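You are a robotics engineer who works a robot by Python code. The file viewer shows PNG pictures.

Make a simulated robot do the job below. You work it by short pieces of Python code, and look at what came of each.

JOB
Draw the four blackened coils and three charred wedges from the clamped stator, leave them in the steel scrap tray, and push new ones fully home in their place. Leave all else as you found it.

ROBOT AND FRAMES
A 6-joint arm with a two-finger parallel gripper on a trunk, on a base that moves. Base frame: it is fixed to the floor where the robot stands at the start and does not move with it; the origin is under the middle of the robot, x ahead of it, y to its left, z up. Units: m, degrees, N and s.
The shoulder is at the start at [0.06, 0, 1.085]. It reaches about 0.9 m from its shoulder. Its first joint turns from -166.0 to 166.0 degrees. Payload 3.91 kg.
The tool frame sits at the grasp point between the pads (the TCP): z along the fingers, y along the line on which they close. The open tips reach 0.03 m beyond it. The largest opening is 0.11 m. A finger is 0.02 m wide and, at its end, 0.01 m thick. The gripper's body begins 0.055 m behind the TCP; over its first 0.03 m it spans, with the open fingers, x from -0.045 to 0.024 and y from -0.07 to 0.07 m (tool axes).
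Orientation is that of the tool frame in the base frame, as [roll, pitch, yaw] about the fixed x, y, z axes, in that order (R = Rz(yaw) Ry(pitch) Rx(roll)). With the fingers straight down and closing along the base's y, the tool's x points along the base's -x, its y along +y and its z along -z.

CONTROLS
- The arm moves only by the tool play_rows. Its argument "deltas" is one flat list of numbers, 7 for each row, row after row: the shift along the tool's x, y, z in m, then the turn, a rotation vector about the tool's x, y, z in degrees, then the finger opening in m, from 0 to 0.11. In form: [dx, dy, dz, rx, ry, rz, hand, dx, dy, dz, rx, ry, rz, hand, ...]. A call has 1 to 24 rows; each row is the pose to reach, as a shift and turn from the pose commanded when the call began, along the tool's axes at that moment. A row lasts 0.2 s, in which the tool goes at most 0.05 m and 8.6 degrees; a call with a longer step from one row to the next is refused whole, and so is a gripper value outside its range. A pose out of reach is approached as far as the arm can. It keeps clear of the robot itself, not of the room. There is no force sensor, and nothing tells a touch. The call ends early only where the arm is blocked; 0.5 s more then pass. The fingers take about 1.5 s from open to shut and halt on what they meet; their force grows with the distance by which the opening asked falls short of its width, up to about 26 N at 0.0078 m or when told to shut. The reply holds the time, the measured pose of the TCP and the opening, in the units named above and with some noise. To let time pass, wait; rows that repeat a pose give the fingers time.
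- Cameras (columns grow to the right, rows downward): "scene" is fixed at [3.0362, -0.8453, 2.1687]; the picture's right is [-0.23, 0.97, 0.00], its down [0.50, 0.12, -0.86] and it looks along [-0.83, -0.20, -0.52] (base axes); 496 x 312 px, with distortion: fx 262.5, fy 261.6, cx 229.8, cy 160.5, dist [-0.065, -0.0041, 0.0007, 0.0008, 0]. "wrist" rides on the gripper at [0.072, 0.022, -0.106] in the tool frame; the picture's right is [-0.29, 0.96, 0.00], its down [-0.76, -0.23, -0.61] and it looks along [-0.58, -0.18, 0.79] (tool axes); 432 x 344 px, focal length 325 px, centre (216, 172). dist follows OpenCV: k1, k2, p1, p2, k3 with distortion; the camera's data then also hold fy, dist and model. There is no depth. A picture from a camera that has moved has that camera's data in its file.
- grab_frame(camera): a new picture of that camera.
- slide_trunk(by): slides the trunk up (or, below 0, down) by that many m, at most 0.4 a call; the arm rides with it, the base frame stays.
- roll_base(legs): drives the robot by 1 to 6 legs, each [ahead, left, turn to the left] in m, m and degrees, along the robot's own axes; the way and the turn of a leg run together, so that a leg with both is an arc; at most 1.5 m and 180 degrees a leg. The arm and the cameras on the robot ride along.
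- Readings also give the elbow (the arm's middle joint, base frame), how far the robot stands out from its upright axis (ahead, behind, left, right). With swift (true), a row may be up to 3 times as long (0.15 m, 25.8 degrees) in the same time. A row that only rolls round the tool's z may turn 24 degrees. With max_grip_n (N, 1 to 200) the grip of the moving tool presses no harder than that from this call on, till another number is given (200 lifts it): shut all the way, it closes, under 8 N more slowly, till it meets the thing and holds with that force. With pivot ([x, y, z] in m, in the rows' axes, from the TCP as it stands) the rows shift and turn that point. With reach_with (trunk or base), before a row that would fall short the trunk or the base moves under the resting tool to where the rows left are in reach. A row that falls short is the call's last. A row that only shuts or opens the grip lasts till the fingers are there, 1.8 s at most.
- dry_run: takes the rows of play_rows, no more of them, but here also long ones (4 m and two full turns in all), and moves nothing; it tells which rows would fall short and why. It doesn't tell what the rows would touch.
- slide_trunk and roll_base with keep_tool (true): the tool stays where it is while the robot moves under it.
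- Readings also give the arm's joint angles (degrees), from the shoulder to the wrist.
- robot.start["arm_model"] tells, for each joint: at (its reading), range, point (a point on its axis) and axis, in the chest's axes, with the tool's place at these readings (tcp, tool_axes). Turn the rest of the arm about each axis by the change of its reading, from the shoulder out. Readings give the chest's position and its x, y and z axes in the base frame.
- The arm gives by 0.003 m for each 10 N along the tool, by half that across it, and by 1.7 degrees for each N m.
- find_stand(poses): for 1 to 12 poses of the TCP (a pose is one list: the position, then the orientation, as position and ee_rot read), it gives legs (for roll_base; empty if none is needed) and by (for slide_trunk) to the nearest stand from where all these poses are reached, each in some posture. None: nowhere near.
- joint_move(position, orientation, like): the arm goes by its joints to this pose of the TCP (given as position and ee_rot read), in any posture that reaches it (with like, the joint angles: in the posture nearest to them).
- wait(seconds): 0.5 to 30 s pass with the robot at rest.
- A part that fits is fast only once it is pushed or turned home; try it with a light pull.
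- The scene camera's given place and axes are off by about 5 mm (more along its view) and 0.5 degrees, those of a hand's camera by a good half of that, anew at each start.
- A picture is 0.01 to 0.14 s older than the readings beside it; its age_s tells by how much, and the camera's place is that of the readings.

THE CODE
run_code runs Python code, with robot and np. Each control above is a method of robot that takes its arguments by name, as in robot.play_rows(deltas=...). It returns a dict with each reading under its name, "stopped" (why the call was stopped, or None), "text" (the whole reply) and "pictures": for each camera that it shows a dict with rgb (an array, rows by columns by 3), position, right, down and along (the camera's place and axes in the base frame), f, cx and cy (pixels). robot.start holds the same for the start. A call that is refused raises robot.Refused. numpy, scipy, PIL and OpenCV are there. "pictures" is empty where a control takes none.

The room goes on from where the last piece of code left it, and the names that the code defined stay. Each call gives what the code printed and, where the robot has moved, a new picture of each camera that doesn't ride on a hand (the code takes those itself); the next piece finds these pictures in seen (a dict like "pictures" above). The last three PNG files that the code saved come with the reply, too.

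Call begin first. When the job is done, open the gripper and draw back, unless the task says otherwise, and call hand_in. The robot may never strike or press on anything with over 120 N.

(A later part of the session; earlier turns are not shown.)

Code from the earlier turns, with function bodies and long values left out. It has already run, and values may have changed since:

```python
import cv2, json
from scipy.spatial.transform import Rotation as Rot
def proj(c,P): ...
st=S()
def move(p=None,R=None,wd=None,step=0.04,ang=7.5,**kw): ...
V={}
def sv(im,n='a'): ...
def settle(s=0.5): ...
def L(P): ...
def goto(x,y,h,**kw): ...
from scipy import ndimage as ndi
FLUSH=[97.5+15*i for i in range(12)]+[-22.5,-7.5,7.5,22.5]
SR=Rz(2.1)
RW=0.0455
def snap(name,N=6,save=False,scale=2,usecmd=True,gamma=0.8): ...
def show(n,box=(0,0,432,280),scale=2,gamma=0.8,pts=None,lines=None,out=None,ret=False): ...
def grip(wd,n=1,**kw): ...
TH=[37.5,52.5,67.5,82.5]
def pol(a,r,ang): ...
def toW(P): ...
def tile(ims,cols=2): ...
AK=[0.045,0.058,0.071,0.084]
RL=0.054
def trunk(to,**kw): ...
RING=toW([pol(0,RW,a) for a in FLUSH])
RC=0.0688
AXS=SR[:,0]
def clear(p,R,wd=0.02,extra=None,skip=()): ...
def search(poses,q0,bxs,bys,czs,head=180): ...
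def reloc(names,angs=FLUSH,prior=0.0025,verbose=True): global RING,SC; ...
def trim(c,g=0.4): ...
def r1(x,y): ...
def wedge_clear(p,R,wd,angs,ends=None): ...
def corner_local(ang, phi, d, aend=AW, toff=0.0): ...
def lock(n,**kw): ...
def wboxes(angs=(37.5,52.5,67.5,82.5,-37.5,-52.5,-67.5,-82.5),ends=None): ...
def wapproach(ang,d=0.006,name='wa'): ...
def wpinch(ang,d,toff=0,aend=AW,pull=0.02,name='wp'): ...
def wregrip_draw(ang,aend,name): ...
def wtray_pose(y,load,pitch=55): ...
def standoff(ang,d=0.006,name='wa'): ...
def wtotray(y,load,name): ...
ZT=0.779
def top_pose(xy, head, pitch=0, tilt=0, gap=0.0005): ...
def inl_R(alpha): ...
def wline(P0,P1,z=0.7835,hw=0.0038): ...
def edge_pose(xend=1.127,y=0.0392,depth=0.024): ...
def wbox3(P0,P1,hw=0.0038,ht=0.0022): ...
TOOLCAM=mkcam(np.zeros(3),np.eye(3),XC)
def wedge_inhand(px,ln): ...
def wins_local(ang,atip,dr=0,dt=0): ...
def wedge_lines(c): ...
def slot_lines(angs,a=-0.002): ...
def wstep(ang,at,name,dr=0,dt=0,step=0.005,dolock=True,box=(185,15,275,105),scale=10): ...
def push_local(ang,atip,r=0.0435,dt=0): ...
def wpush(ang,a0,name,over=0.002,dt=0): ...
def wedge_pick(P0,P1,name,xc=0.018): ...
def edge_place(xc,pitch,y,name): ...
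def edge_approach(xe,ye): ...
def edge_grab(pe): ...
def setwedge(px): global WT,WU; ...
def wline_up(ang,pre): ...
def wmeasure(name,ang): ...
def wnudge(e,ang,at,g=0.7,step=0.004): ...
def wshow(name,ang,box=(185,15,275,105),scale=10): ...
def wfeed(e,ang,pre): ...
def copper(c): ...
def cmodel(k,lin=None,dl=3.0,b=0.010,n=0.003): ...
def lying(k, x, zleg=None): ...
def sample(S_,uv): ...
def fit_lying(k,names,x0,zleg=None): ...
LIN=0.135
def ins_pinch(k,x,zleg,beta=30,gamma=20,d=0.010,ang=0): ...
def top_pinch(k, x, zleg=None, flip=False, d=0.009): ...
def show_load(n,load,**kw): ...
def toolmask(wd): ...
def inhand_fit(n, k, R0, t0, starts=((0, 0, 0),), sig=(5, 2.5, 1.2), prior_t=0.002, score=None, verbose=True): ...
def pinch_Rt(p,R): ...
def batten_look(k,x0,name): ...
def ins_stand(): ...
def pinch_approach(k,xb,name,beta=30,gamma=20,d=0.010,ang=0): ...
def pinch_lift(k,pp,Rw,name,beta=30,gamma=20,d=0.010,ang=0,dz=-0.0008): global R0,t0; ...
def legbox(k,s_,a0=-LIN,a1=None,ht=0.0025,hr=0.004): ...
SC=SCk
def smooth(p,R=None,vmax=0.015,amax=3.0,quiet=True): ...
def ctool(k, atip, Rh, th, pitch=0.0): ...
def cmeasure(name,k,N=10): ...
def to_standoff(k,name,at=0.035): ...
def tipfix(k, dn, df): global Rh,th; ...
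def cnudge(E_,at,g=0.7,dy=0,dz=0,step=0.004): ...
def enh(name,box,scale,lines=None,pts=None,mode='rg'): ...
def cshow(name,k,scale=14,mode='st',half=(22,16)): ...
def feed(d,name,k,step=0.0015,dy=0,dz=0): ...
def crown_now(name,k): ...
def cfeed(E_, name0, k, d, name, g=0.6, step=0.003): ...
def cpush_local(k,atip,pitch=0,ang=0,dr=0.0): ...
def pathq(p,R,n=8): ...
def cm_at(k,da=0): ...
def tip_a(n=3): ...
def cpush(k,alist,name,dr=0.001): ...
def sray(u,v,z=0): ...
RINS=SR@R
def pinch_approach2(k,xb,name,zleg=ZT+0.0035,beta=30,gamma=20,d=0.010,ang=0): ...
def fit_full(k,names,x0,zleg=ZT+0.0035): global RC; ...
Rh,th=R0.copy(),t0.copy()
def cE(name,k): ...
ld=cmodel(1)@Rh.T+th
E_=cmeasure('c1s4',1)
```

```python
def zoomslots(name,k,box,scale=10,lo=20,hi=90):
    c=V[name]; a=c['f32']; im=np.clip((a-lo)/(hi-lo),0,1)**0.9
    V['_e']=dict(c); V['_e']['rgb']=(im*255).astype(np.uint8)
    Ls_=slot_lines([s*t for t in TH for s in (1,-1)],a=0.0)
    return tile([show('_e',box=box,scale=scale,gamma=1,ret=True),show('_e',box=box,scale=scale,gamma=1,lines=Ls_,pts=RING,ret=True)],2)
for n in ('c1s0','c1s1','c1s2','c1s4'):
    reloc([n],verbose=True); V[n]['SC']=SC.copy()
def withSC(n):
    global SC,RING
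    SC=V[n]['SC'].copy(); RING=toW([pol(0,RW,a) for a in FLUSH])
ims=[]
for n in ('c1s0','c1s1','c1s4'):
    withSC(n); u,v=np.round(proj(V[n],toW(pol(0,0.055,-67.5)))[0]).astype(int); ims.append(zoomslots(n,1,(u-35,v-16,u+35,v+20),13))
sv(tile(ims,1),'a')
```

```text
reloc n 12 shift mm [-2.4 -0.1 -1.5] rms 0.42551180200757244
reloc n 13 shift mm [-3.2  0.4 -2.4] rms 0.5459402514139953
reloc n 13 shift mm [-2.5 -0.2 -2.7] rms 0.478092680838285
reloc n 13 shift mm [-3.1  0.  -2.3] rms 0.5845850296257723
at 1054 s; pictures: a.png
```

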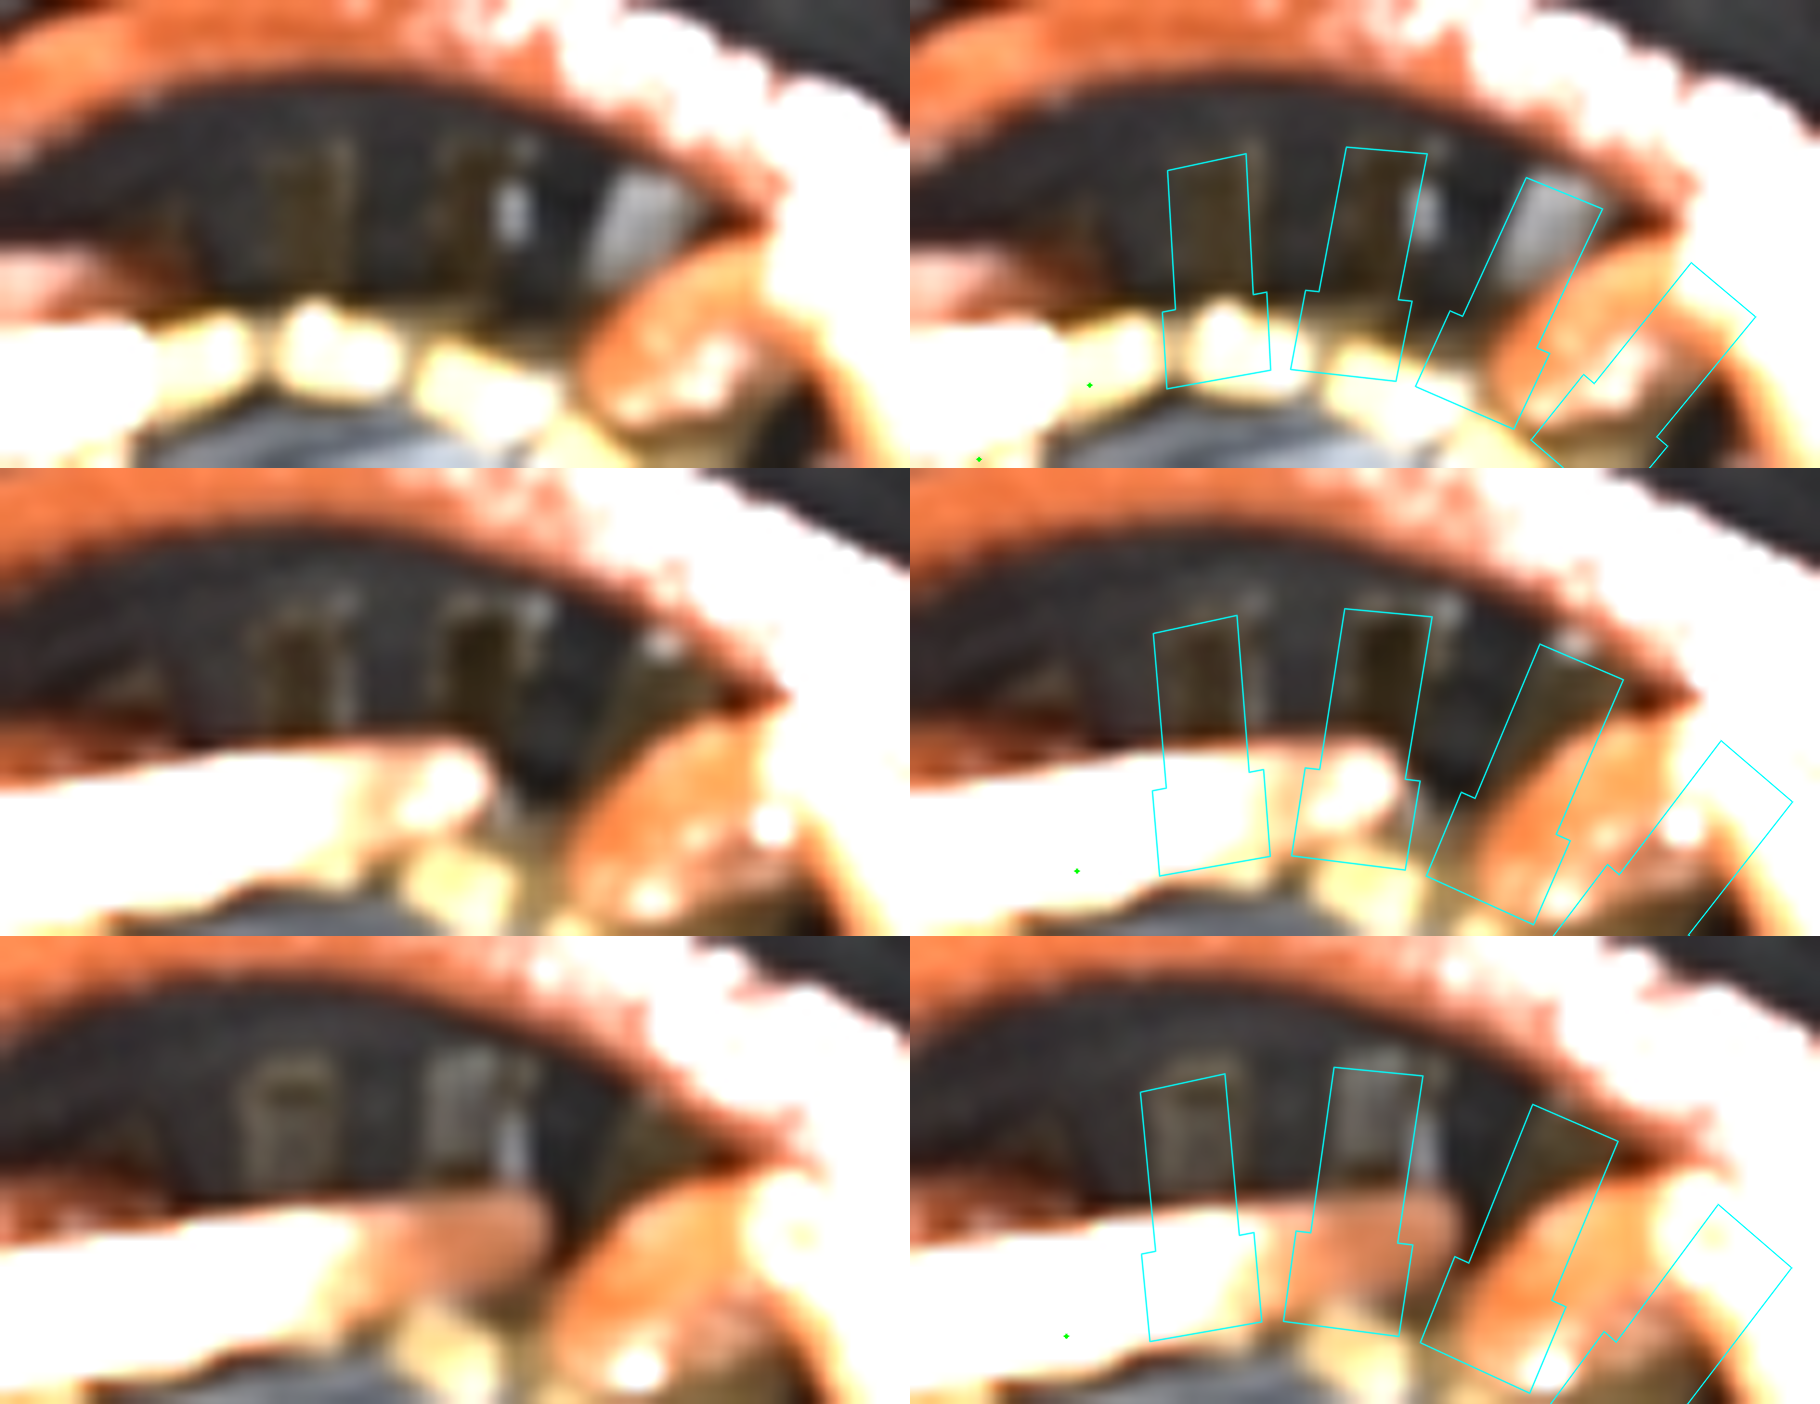

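```python
def tipmeas(name,k,guess=((0,0),(0,0)),back=2.8,dbg=True):
    # returns the pixel offsets (near, far) of the leg ends from the present model
    c=V[name]; a=c['f32']; S_=a[...,0]-0.5*a[...,2]-0.5*a[...,1]+0.15*a[...,0]; out=[]; ims=[]
    for s_,g in zip((-1,1),guess):
        P=np.array([pol(-LIN,RL,s_*TH[k]),pol(-LIN+0.03,RL,s_*TH[k])])@Rh.T+th; uv=proj(TOOLCAM,P); e=uv[0]-uv[1]; e/=np.linalg.norm(e); n=np.array([-e[1],e[0]])
        o=uv[0]+g; ts=np.arange(-14,9,0.1); ns=np.arange(-9,9.01,0.1)
        G=o+ts[None,:,None]*e+ns[:,None,None]*n; I=ndi.map_coordinates(S_,[G[...,1],G[...,0]],order=3)
        pr=I[:,(ts>-7)&(ts<-1.5)].mean(1); i0=np.argmax(ndi.gaussian_filter1d(pr,20)*(np.abs(ns)<3)); gr=np.gradient(ndi.gaussian_filter1d(pr,4))
        lo=max(0,i0-65)+np.argmax(gr[max(0,i0-65):i0-10]); hi=i0+10+np.argmin(gr[i0+10:i0+65]); nc=(ns[lo]+ns[hi])/2; wd=ns[hi]-ns[lo]
        pl=I[np.abs(ns-nc)<1.3].mean(0); gl=np.gradient(ndi.gaussian_filter1d(pl,4)); m=(ts>-0.5)&(ts<7); te=ts[m][np.argmin(gl[m])]
        out.append(g+(te-back)*e+nc*n); 
        im=np.clip((I-I.min())/(I[:,ts>-6].max()-I.min()),0,1); im=cv2.cvtColor((im*255).astype(np.uint8),cv2.COLOR_GRAY2RGB); im=cv2.resize(im,None,fx=2,fy=2)
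        for y in (lo,hi): cv2.line(im,(0,2*int(y)),(im.shape[1],2*int(y)),(0,255,255),1)
        x=int((te+14)*20); cv2.line(im,(x,0),(x,im.shape[0]),(255,0,0),1); ims.append(im)
        if dbg: print(name,s_,'off',np.round(out[-1],2),'width',round(wd,1))
    return out,ims
ims=[]
for n,g in (('k1p0',((5.5,-1.5),(5.5,-2))),('c1s1',((0,0),(0,0))),('c1s4',((-3.5,1),(-3,1.5)))):
    o,im=tipmeas(n,1,np.array(g,float)); ims+=im
sv(tile(ims,2),'a')
```

```text
k1p0 -1 off [ 5.92 -2.5 ] width 7.4
k1p0 1 off [ 6.43 -0.07] width 6.0
c1s1 -1 off [-0.02 -0.66] width 7.5
c1s1 1 off [0.4  0.88] width 6.5
c1s4 -1 off [-3.9   1.02] width 7.1
c1s4 1 off [-3.65  2.3 ] width 6.3
at 1054 s; pictures: a.png
```

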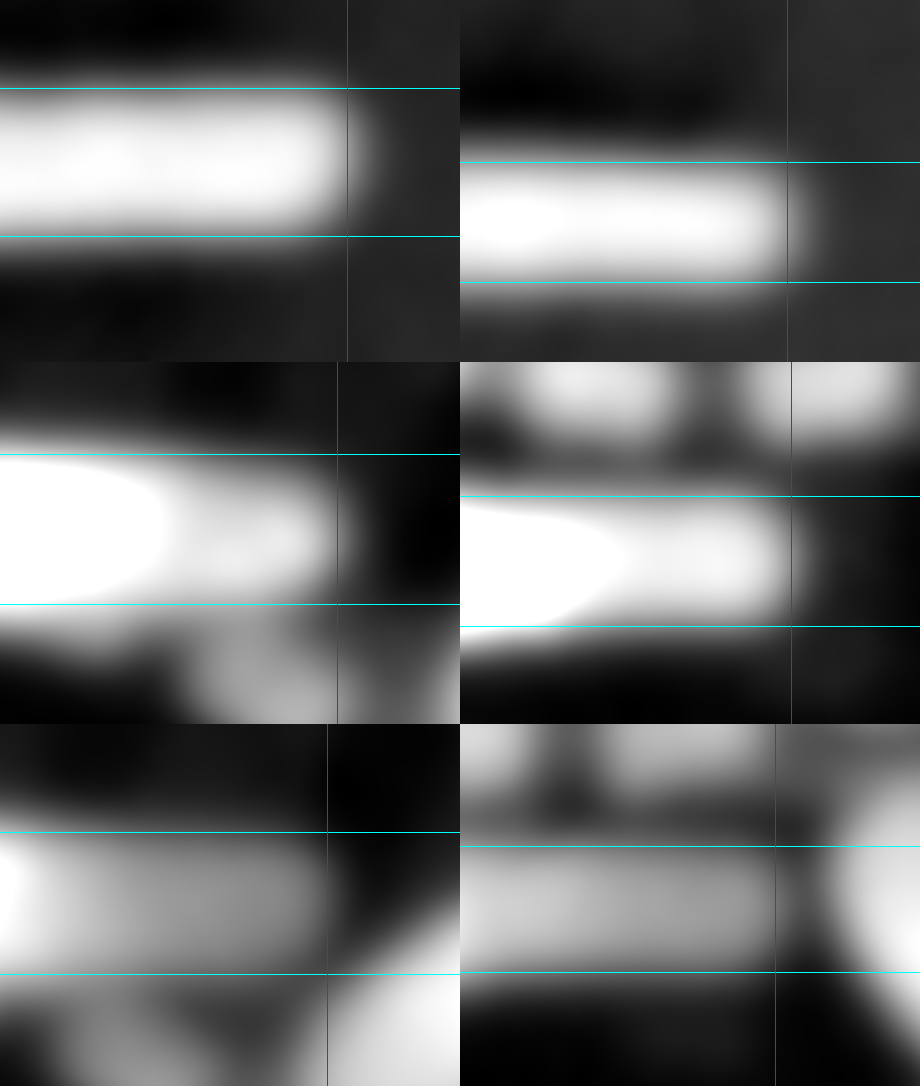

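```python
Rh_s,th_s=Rh.copy(),th.copy()
o,_=tipmeas('k1p0',1,np.array(((5.5,-1.5),(5.5,-2))),dbg=False); tipfix(1,*o); c=V['k1p0']
for s_ in (-1,1): print(np.round(c['P']+c['R']@(Rh@pol(-LIN,RL,s_*TH[1])+th),4))
print('crown',np.round(c['P']+c['R']@(Rh@np.array([AK[1],0,RC])+th),4))
Rh,th=Rh_s.copy(),th_s.copy()
o,_=tipmeas('c1s4',1,np.array(((-3.5,1),(-3,1.5))),dbg=False); tipfix(1,*o)
withSC('c1s4'); print(np.round(cE('c1s4',1)*1e3,1)); print(np.round(np.degrees(Rot.from_matrix(SR.T@V['c1s4']['R']@Rh).as_rotvec()),2))
reloc(['c1s3']); print('at contact',np.round(cE('c1s3',1)*1e3,1)); print(np.round(crown_now('c1s3',1)*1e3,1))
```

```text
tipfix rot [0.26 1.67 0.01] res [ 0.3  0.7 -0.2 -0.8]
[ 0.8121 -0.2183  0.7822]
[ 0.8087 -0.3039  0.7818]
crown [ 0.6175 -0.2534  0.818 ]
tipfix rot [-0.14 -1.05 -0.21] res [ 0.3  0.9 -0.1 -1. ]
[[15.6  0.5 -1.9]
 [16.3  0.5 -2.9]]
[-0.71 -1.6  -0.48]
reloc n 13 shift mm [-3.8  0.4 -3.2] rms 0.5512217173036276
at contact [[ 0.6  0.5  0.3]
 [ 1.2  0.5 -0.8]]
[192.7  -0.4   5.7]
at 1054 s; pictures: none, as the robot has not moved
```

```python
def calign(name,k,at,dy=0,dz=0.0013,g=0.9,gr=0.9,roll0=-0.2,step=0.003):
    # steer the held coil (as measured in picture `name`) about its tips' midpoint
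    c=V[name]; E=cE(name,k); m=E.mean(0); rv=Rot.from_matrix(SR.T@c['R']@Rh).as_rotvec()-np.radians([roll0,0,0])
    dR=SR@Rot.from_rotvec(-gr*rv).as_matrix()@SR.T; gw=st.p+st.R@(Rh@np.array([-LIN,0,RL*np.cos(np.radians(TH[k]))])+th)
    p=gw+dR@(st.p-gw)+SR@np.array([at-m[0],-g*(m[1]-dy),-g*(m[2]-dz)]); move(p,dR@st.R,step=step,ang=0.6,quiet=True)
def cmeas2(name,k,guess=((0,0),(0,0)),upd=True):
    E=cmeasure(name,k); V[name]['SC']=SC.copy(); o,ims=tipmeas(name,k,np.array(guess,float))
    if upd:
        tipfix(k,*o); E=cE(name,k); print('  ->',np.round(E*1e3,1).tolist(),np.round(np.degrees(Rot.from_matrix(SR.T@V[name]['R']@Rh).as_rotvec()),2))
    sv(tile(ims,2),'b'); sv(cshow(name,k),'a'); return E
withSC('c1s4'); calign('c1s4',1,0.018); E_=cmeas2('c1s5',1)
```

```text
c1s5 tips(a,y,z) [[18.1, 0.4, 1.2], [18.0, 0.4, 1.1]] rot [-0.  -0.1  0.1] w 0.0063
c1s5 -1 off [-0.63 -0.7 ] width 7.4
c1s5 1 off [-1.28  1.96] width 7.0
tipfix rot [-0.62 -0.26 -0.21] res [ 0.3  1.2 -0.1 -1.4]
  -> [[18.1, 0.7, 0.8], [18.3, 0.7, -0.2]] [-0.65 -0.33 -0.15]
at 1056 s; pictures: scene, b.png, a.png
```

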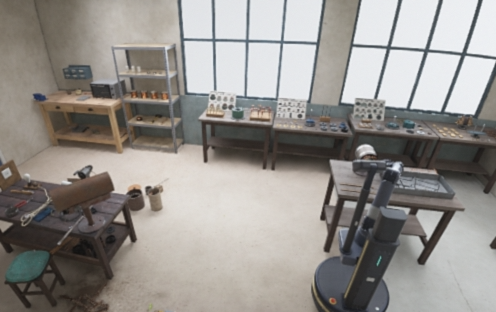

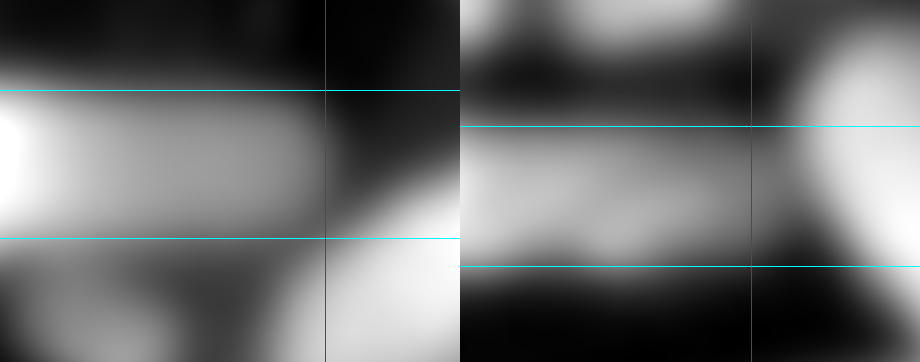

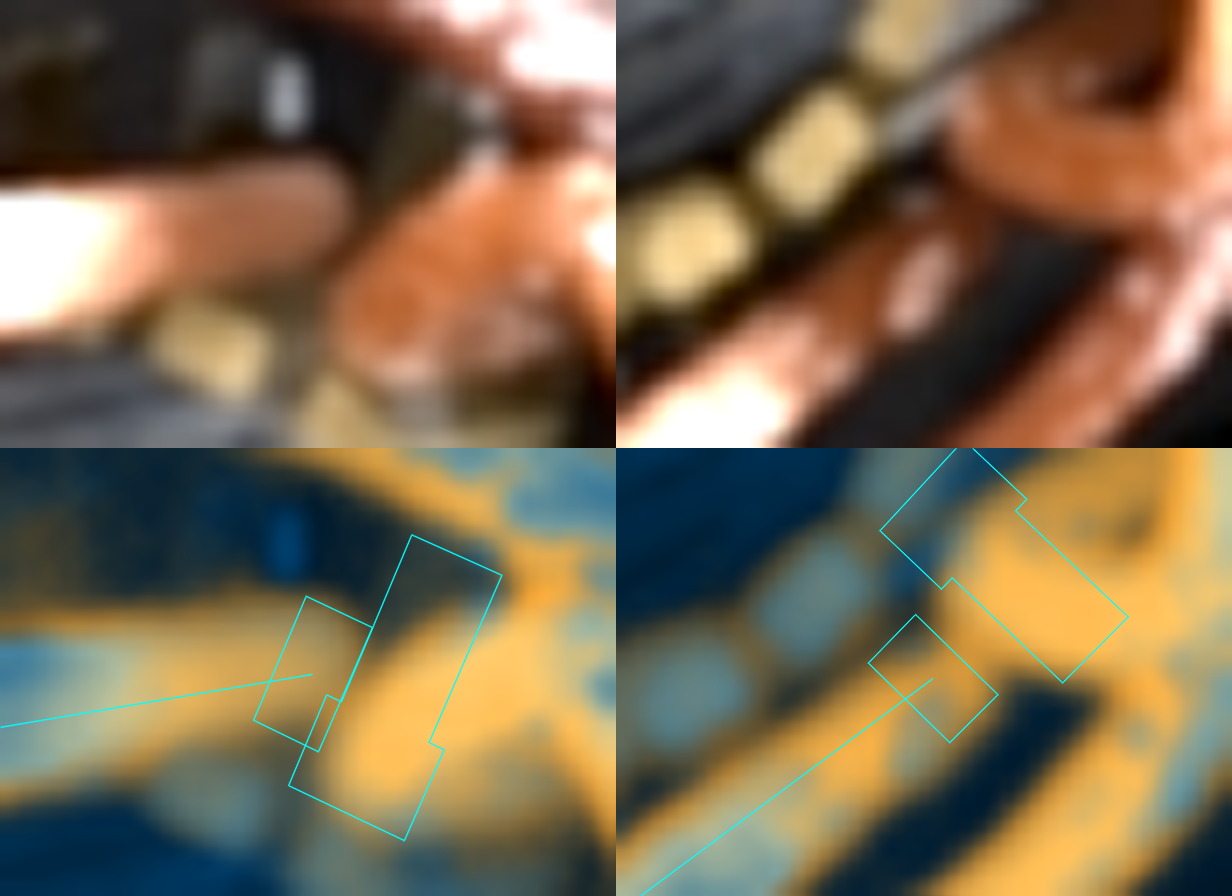

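```python
Rh,th=Rh_s.copy(),th_s.copy()
o,_=tipmeas('c1s4',1,np.array(((-3.5,1),(-3,1.5))),dbg=False); tipfix(1,o[0]+[-0.35,0.15],o[1]+[-0.35,0.1])
print(np.round(cE('c1s5',1)*1e3,1).tolist())
calign('c1s5',1,0.005,dz=0.0014,gr=0); E_=cmeasure('c1s6',1)
calign('c1s6',1,0.003,dz=0.0014,gr=0,g=0.7); E_=cmeasure('c1s7',1); sv(cshow('c1s7',1),'a')
```

```text
tipfix rot [-0.14 -1.15 -0.22] res [ 0.3  0.9 -0.1 -1. ]
[[18.2, 0.4, 0.9], [18.1, 0.4, 0.8]]
c1s6 tips(a,y,z) [[5.1, 0.9, 2.1], [5.1, 0.9, 2.0]] rot [-0.1 -0.2  0. ] w 0.0063
c1s7 tips(a,y,z) [[3.6, 0.2, 1.5], [3.4, 0.2, 1.5]] rot [ 0.  -0.2  0.1] w 0.0063
at 1058 s; pictures: scene, a.png
```

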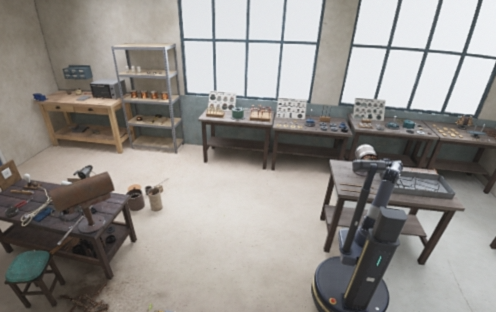

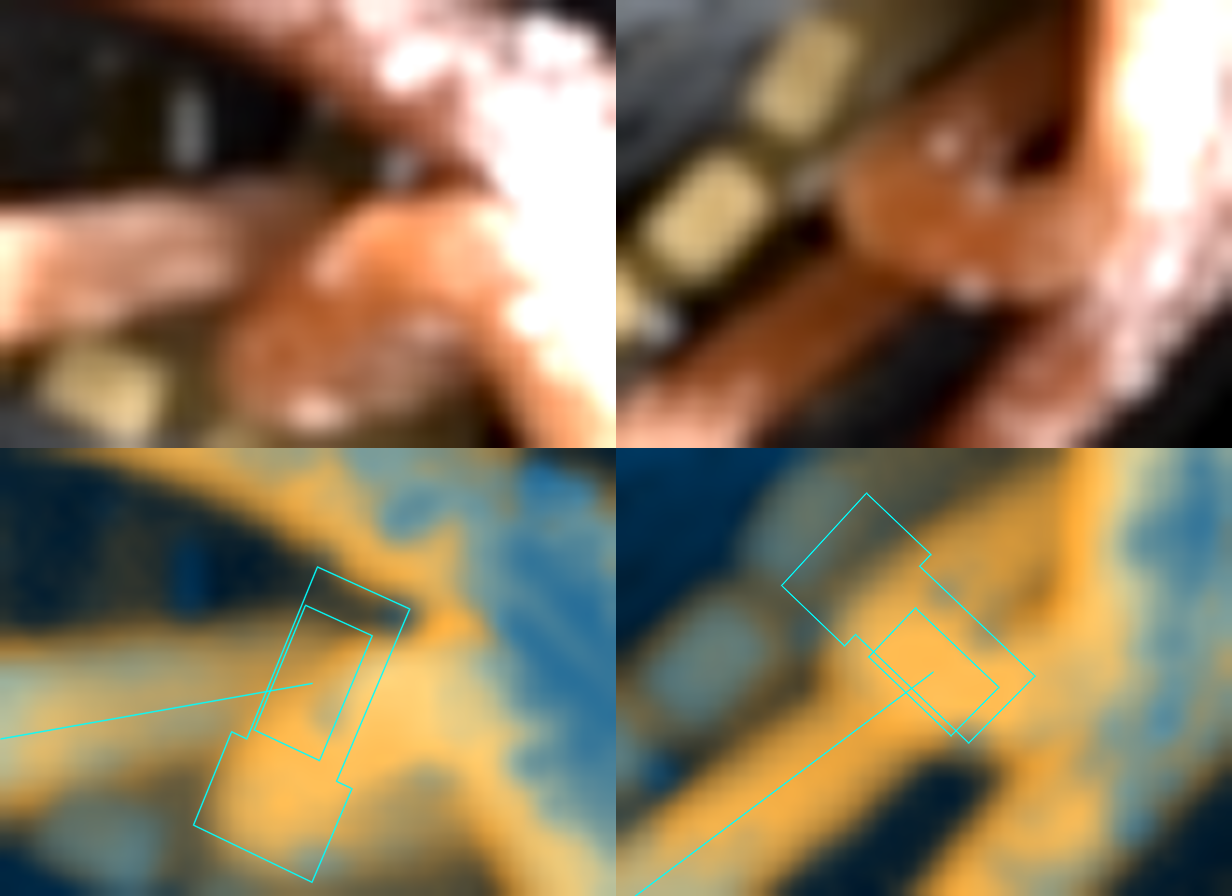

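```python
E_=feed(0.0065,'c1s8',1); sv(cshow('c1s8',1),'a')
```

```text
dev mm [-1.4  2.6 -0.1] w 0.0063
c1s8 tips(a,y,z) [[-4.5, -0.1, 1.3], [-4.6, -0.1, 1.2]] rot [-0.  -0.2  0. ] w 0.0063
at 1062 s; pictures: scene, a.png
```

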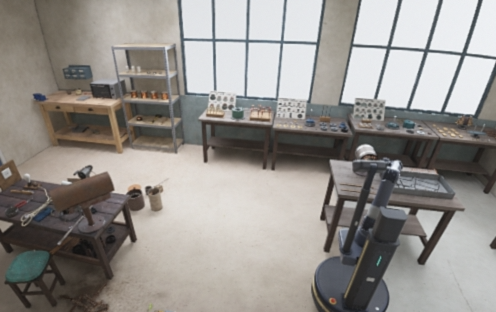

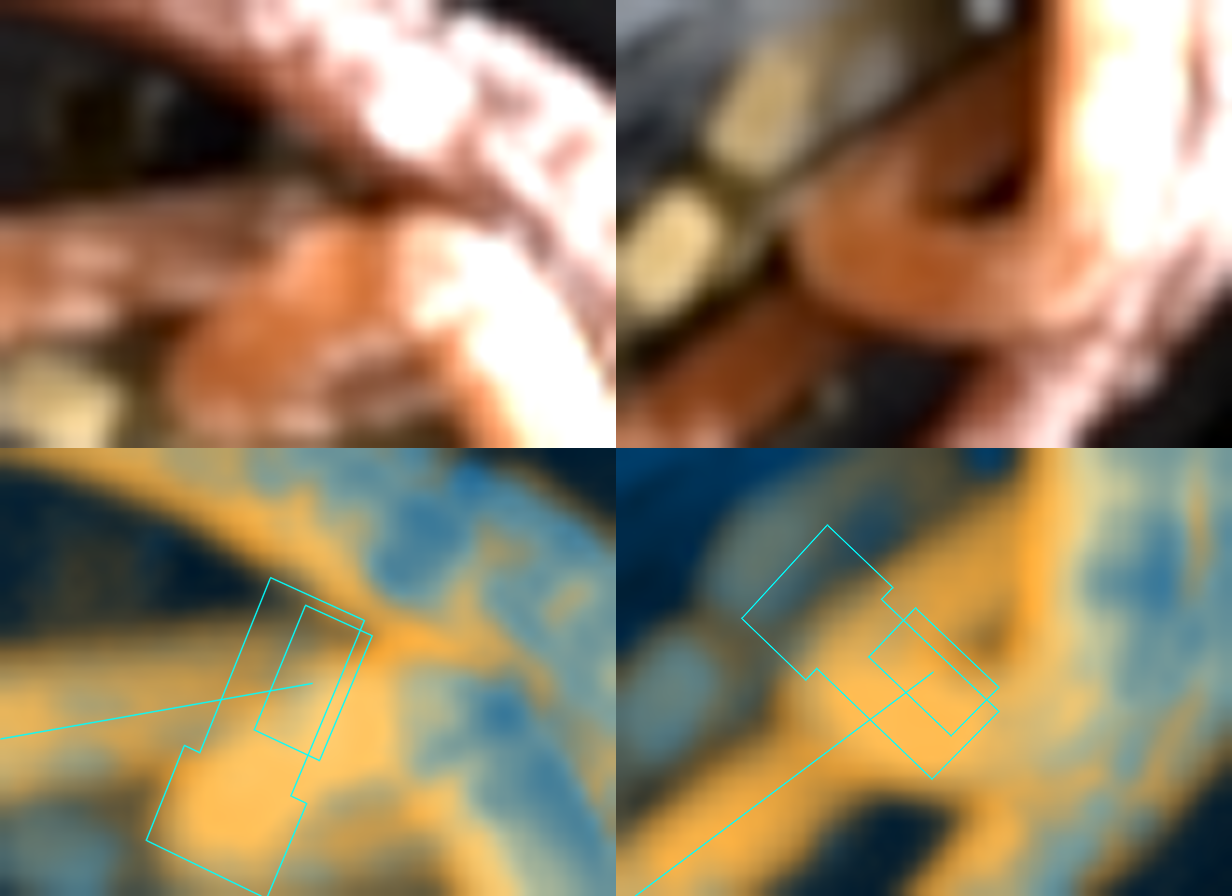

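```python
E_=feed(0.010,'c1s9',1,step=0.002); print(np.round(crown_now('c1s9',1)*1e3,1))
assert E_[:,0].mean()<-0.011
E_=cfeed(E_,'c1s9',1,0.02,'c1s10',g=0.3); assert E_[:,0].mean()<-0.029
E_=cfeed(E_,'c1s10',1,0.03,'c1s11',g=0.3)
ld=cmodel(1)@Rh.T+th
sv(tile([show_load(n,ld,box=(100,0,360,220),scale=3.5) for n in ('c1s9','c1s11')]),'b')
```

```text
dev mm [-1.8  1.4 -1.3] w 0.0063
c1s9 tips(a,y,z) [[-15.3, -0.2, 0.2], [-15.2, -0.2, 0.1]] rot [-0.1 -0.1 -0.1] w 0.0063
[177.7  -0.6   0.5]
dev mm [-2.2  0.8 -0.6]
c1s10 tips(a,y,z) [[-32.4, -0.6, 1.8], [-32.4, -0.6, 1.9]] rot [ 0.1 -0.1  0. ] w 0.0063
crown [160.5  -0.7   2.2]
dev mm [-1.2  0.5 -0.9]
c1s11 tips(a,y,z) [[-65.3, -1.2, -1.1], [-65.3, -1.2, -1.2]] rot [-0.1 -0.1 -0. ] w 0.0063
crown [127.6  -1.2  -0.8]
at 1072 s; pictures: scene, b.png
```

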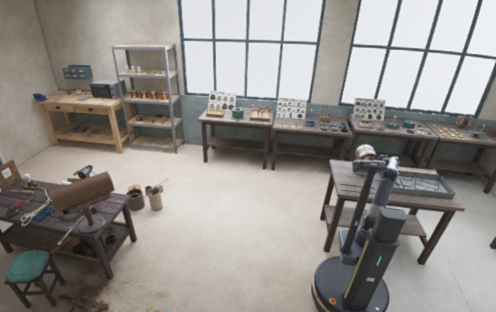

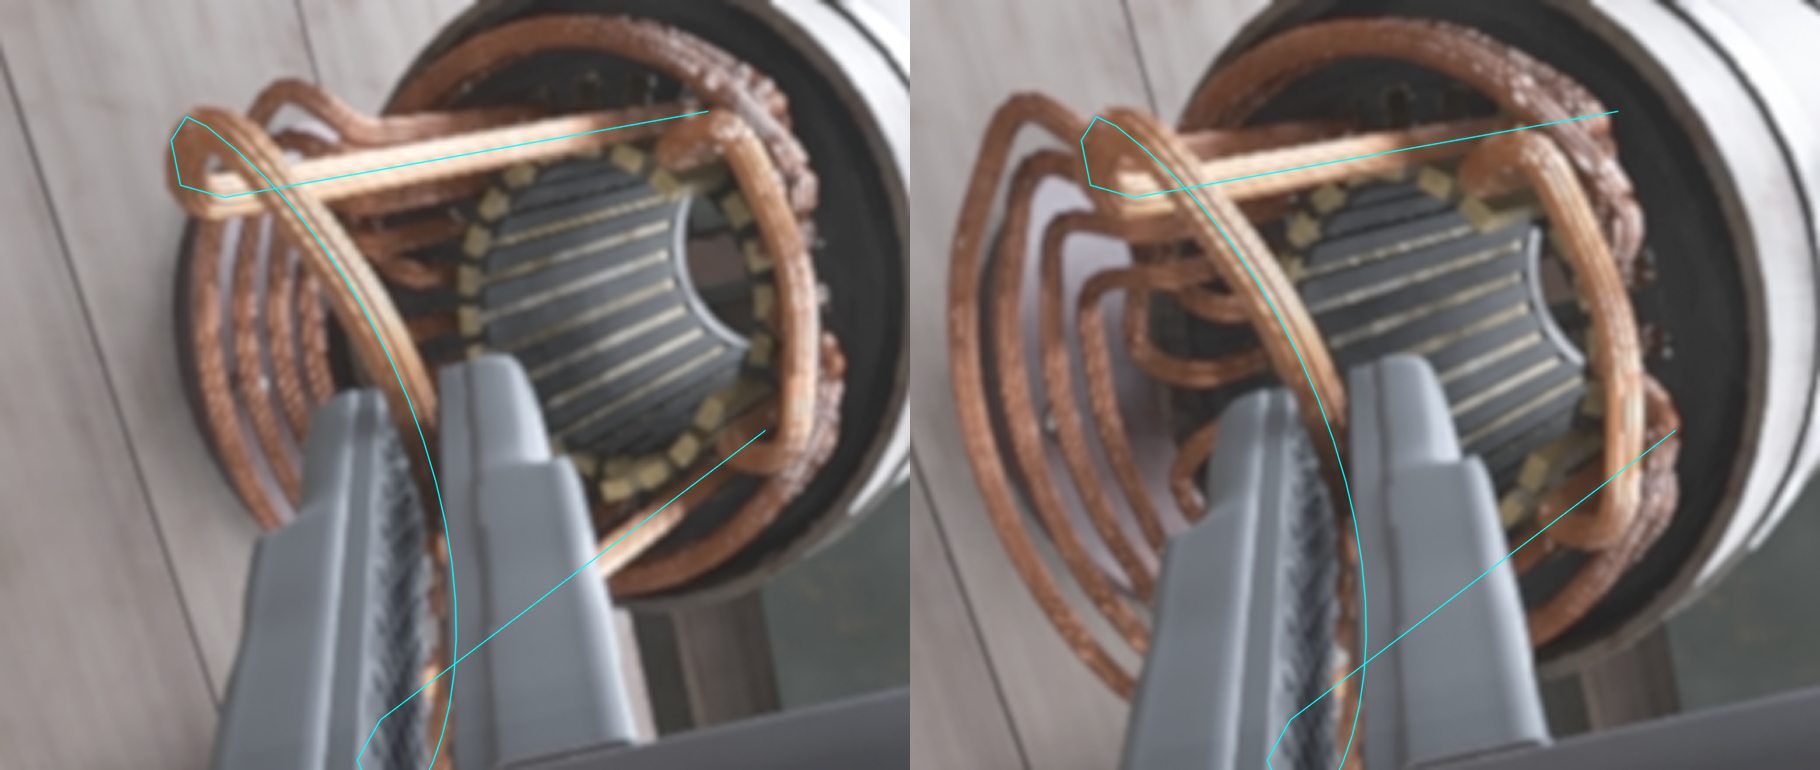

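```python
E_=cfeed(E_,'c1s11',1,0.028,'c1s12',g=0.3)
E_=cfeed(E_,'c1s12',1,crown_now('c1s12',1)[0]-0.079,'c1s13',g=0.3)
def release_and_face(k,name):
    grip(0.016); settle(); snap(name+'rel')
    move(st.p-st.R[:,2]*0.03,step=0.006,quiet=True); move(st.p-st.R[:,2]*0.04,quiet=True); settle(); snap(name+'back')
    p,R=cpush_local(k,AK[k]+0.055,0); grip(0.0); move(toW(p),SR@R,step=0.02,ang=6,quiet=True); settle(); c=snap(name+'f',N=10); trim(c,0.6); reloc([name+'f'])
    sv(tile([show(name+'rel',box=(100,0,400,230),scale=3,ret=True),show(name+'f',box=(100,0,400,230),scale=3,ret=True,lines=[cm_at(k,0.02),cm_at(k-1)],pts=RING)]),'a')
release_and_face(1,'p1')
```

```text
dev mm [-2.6  1.2 -0.2]
c1s12 tips(a,y,z) [[-95.7, -0.4, -1.0], [-95.8, -0.4, -1.1]] rot [-0.1  0.1  0.1] w 0.0063
crown [97.3  0.  -1.5]
dev mm [-0.7  1.7 -0.4]
c1s13 tips(a,y,z) [[-112.4, 0.3, 1.3], [-112.7, 0.3, 1.1]] rot [-0.1  0.2  0.2] w 0.0063
crown [80.5  1.   0.6]
reloc n 7 shift mm [ 0.1 -0.9 -1.8] rms 0.723094412552666
at 1088 s; pictures: scene, a.png
```

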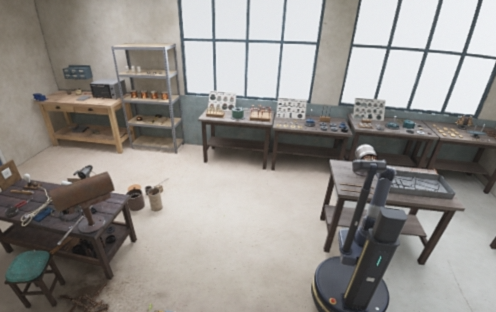

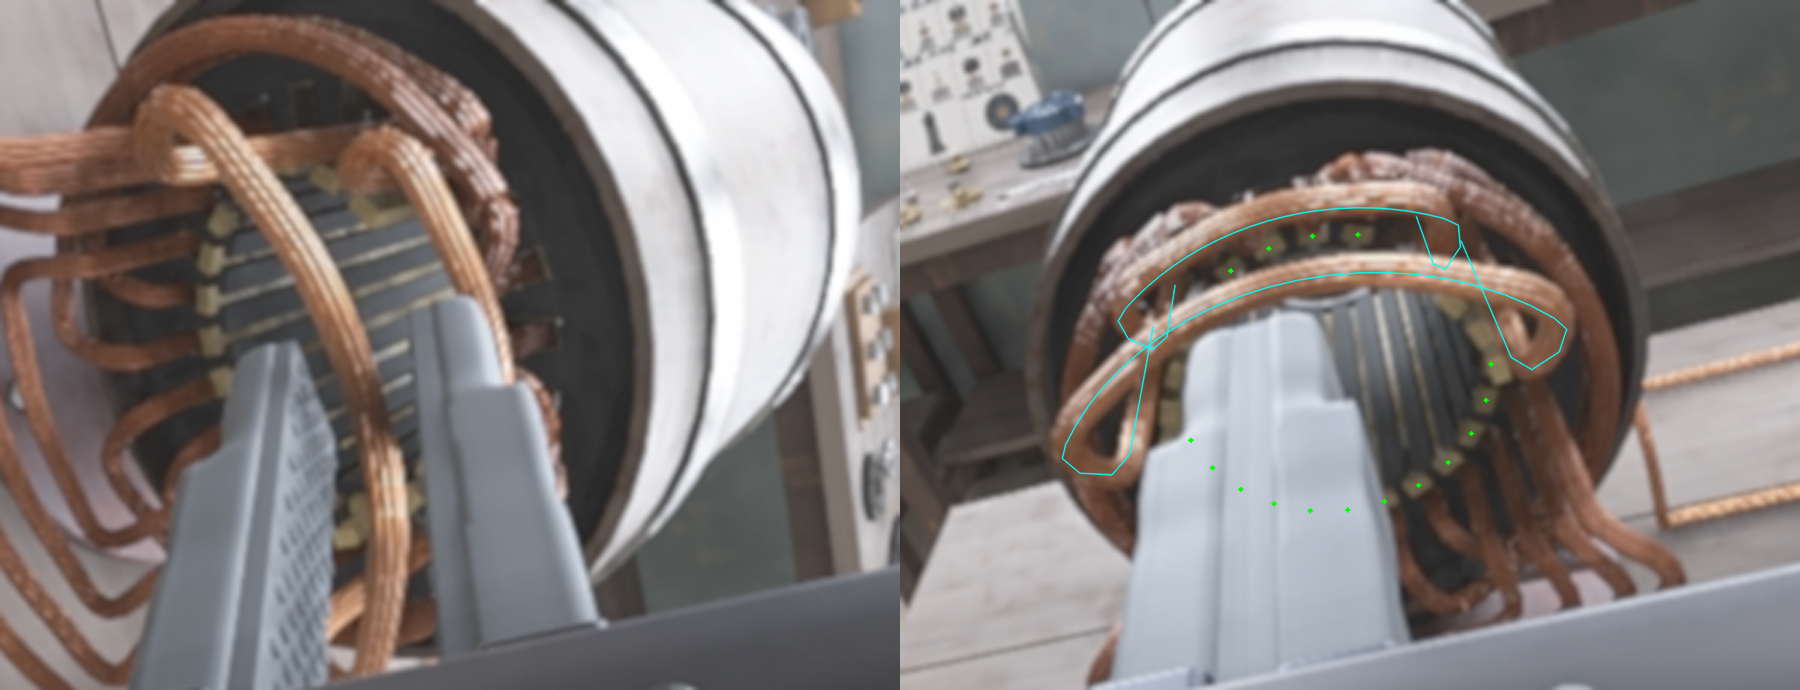

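```python
cpush(1,[0.088,0.072,0.066,0.062,0.059,0.056],'p1_')
```

```text
cmd 88.0 meas [87.4  0.2 70.1] dev -0.6
cmd 72.0 meas [71.7  2.3 68.6] dev -0.3
cmd 66.0 meas [65.5  0.8 70.3] dev -0.5
cmd 62.0 meas [62.  -0.3 69.7] dev 0.0
cmd 59.0 meas [60.1 -1.6 69.7] dev 1.1
cmd 56.0 meas [60.1 -1.6 69.7] dev 4.1
at 1101 s; pictures: scene, a.png
```

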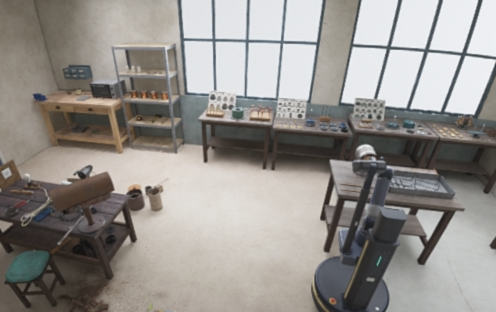

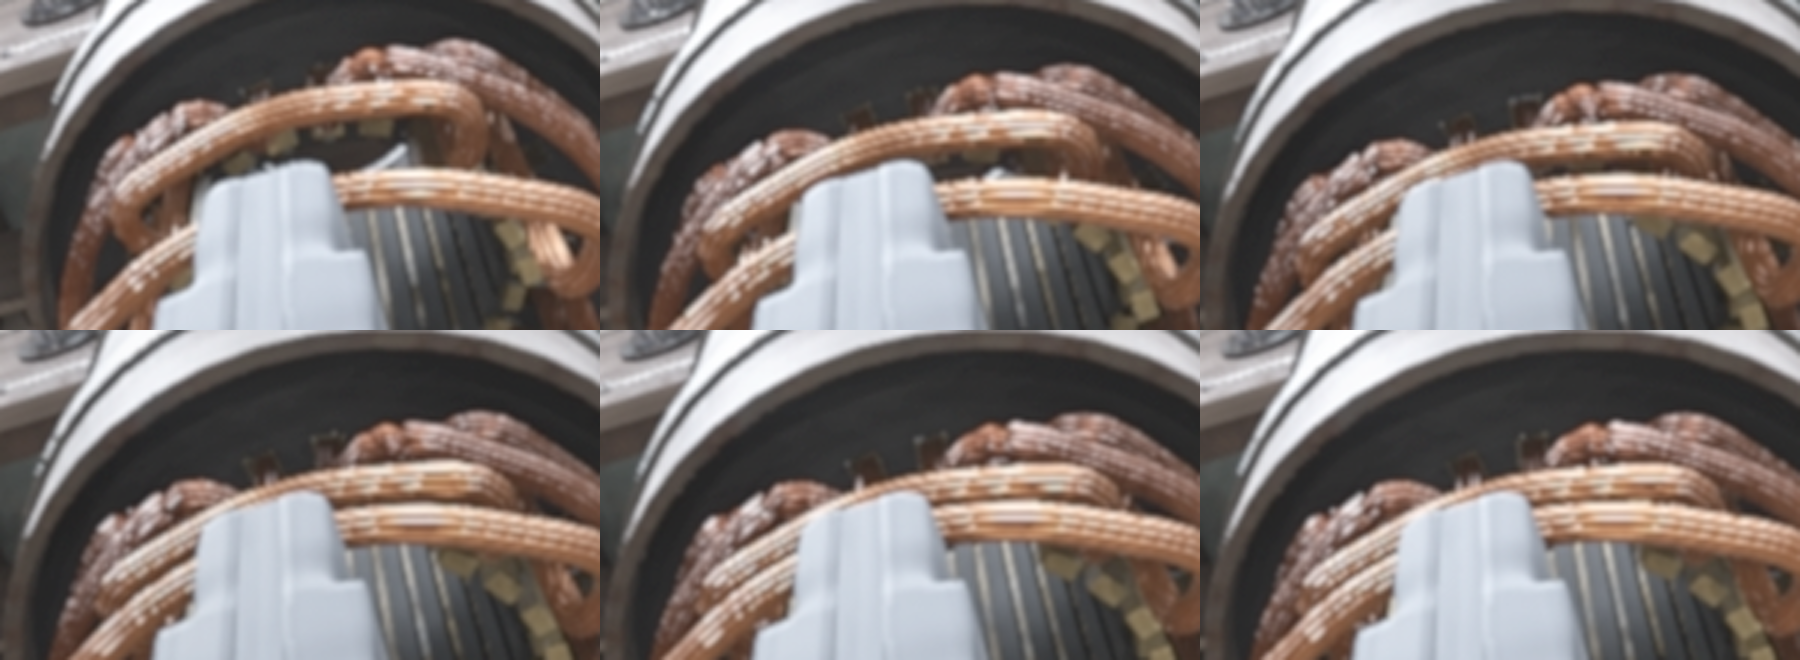

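```python
def leave(k,name):
    p,R=cpush_local(k,AK[k]+0.03,0); move(toW(p),SR@R,step=0.008,quiet=True); p,R=cpush_local(k,AK[k]+0.085,0); move(toW(p),SR@R,quiet=True); settle(); snap(name,N=10); reloc([name])
    show(name,scale=3,lines=[cm_at(j) for j in range(k+1)],pts=RING,out='a')
leave(1,'p1z')
move([0.98,-0.08,1.06],quiet=True); move([1.0,-0.12,1.16],RINS,quiet=True); trunk(1.0)
x2=np.array([0.567,0.655,272.])
pp,Rw=ins_pinch(2,x2,ZT+0.0035,30); print(pp,clear(pp,Rw,0.018))
poses=[(pp-Rw[:,2]*0.05+[0,0,0.04],Rw),(pp,Rw),(pp+[0,0,0.1],Rw)]
o=search(poses,[0,25,60,0,35,95],[0.05,0.12],[1.0,1.1,1.2,1.3],[0.6,0.66,0.72],head=-30)
for x in o[4:10]: print(x)
```

```text
reloc n 9 shift mm [-2.5 -0.3 -2.3] rms 0.6174521473453629
chest [1.5862, -0.1785, 0.9992]
t 1110.0 p [0.9991, -0.1193, 1.2931] e [122.3, -11.0, -71.0] w 0.0 j [20.3, 14.0, 0.0, 64.1, 44.7, 62.2, 49.9] stop None
[0.5596 0.671  0.84  ] [(27, 'fing', 'table'), (34, 'body', 'table'), (60, 'back', 'table'), (94, 'fing', 'tray')]
(np.float64(26.3), 0.12, 1.2, 0.6, [array([ 15.,  18.,  59., -26.,  45., 130.]), array([ 17.,  24.,  62., -28.,  37., 133.]), array([ 17.,  27.,  41., -20.,  53., 123.])])
(np.float64(24.7), 0.05, 1.2, 0.66, [array([  9.,  26.,  59., -36.,  42., 143.]), array([ 11.,  33.,  59., -40.,  35., 147.]), array([ 11.,  34.,  41., -29.,  49., 133.])])
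(np.float64(20.2), 0.12, 1.2, 0.66, [array([ 15.,  17.,  70., -31.,  36., 137.]), array([ 17.,  25.,  71., -36.,  28., 143.]), array([ 17.,  24.,  55., -24.,  43., 128.])])
(np.float64(19.6), 0.12, 1.1, 0.6, [array([  3.,   8.,  71., -38.,  50., 144.]), array([  7.,  13.,  75., -41.,  40., 149.]), array([  7.,  15.,  57., -31.,  54., 135.])])
(np.float64(19.3), 0.05, 1.1, 0.6, [array([ -2.,  17.,  60., -41.,  54., 148.]), array([  1.,  23.,  64., -44.,  45., 153.]), array([  1.,  25.,  44., -35.,  59., 138.])])
(np.float64(17.3), 0.12, 1.3, 0.66, [array([ 23.,  30.,  53., -18.,  37., 122.]), array([ 24.,  38.,  52., -20.,  30., 124.]), array([ 24.,  39.,  32., -13.,  48., 116.])])
(np.float64(14.8), 0.05, 1.3, 0.72, [array([ 17.,  38.,  51., -29.,  34., 135.]), array([ 18.,  47.,  47., -32.,  29., 137.]), array([ 18.,  47.,  30., -21.,  44., 125.])])
(np.float64(13.7), 0.12, 1.3, 0.72, [array([ 23.,  30.,  63., -24.,  28., 128.]), array([ 24.,  40.,  59., -27.,  22., 132.]), array([ 24.,  38.,  45., -17.,  37., 120.])])
(np.float64(13.2), 0.12, 1.2, 0.72, [array([ 15.,  19.,  79., -41.,  28., 148.]), array([ 17.,  28.,  78., -51.,  21., 159.]), array([ 17.,  24.,  65., -30.,  34., 136.])])
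(np.float64(12.0), 0.05, 1.2, 0.72, [array([  9.,  27.,  68., -44.,  34., 153.]), array([ 11.,  35.,  66., -50.,  28., 160.]), array([ 11.,  33.,  53., -34.,  40., 141.])])
at 1110 s; pictures: scene, a.png
```

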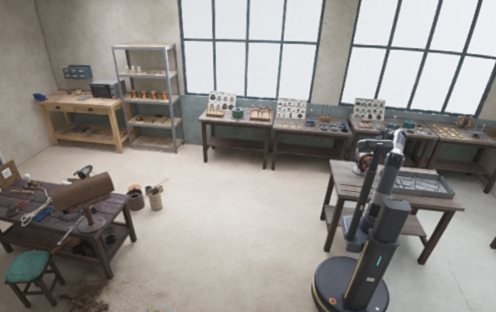

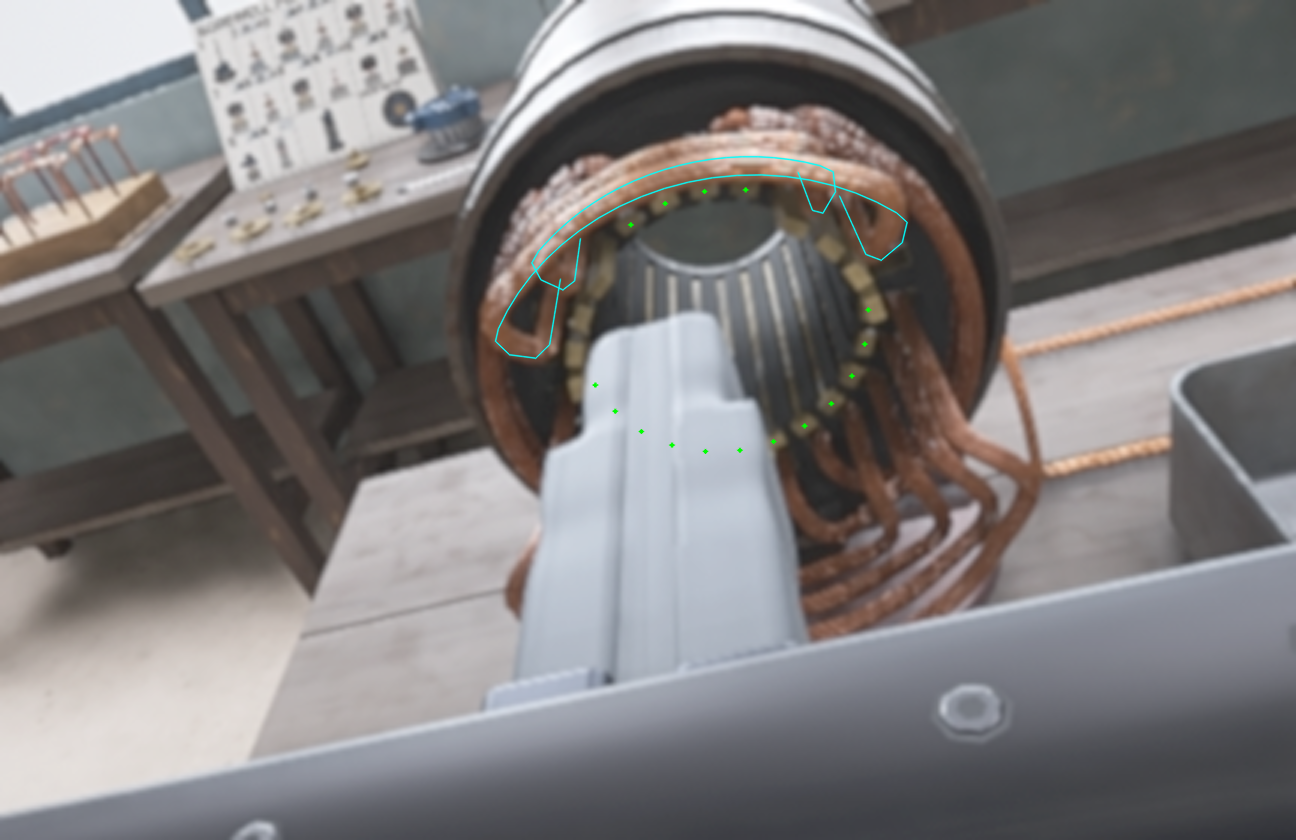

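```python
goto(1.55,-0.85,90); goto(0.8,-0.85,90); goto(0.07,-0.85,0); goto(0.07,0.0,0); goto(0.07,0.75,0); settle(); snap('aisle'); show('aisle',scale=3,out='a')
sv(cv2.resize(robot.grab_frame(camera='scene')['pictures']['scene']['rgb'][60:312,250:496],None,fx=4,fy=4,interpolation=cv2.INTER_CUBIC),'b')
```

```text
base [1.5616, -0.8597, 92.3] None
t 1117.4 p [1.5804, -0.2714, 1.2925] e [122.3, -11.1, -158.3] w 0.0 j [18.7, 13.4, 0.0, 64.5, 43.3, 61.3, 51.2] stop None
base [0.7746, -0.8525, 89.5] None
t 1122.0 p [0.8258, -0.263, 1.2935] e [122.4, -11.1, -161.0] w 0.0 j [18.7, 13.4, 0.0, 64.5, 43.3, 61.3, 51.2] stop None
base [0.0635, -0.8511, -1.7] None
t 1129.7 p [0.6458, -0.9149, 1.2932] e [122.3, -11.1, 107.4] w 0.0 j [18.7, 13.4, 0.0, 64.5, 43.3, 61.3, 51.2] stop None
base [0.0611, 0.0015, 1.0] None
t 1134.4 p [0.6484, -0.0407, 1.293] e [122.2, -11.2, 110.0] w 0.0 j [17.1, 12.9, 0.0, 65.0, 42.0, 60.2, 52.3] stop None
base [0.0689, 0.7577, -0.1] None
t 1138.8 p [0.6579, 0.7071, 1.2946] e [122.3, -11.0, 109.2] w 0.0 j [18.7, 13.4, 0.0, 64.5, 43.3, 61.3, 51.2] stop None
at 1139 s; pictures: scene, a.png, b.png
```

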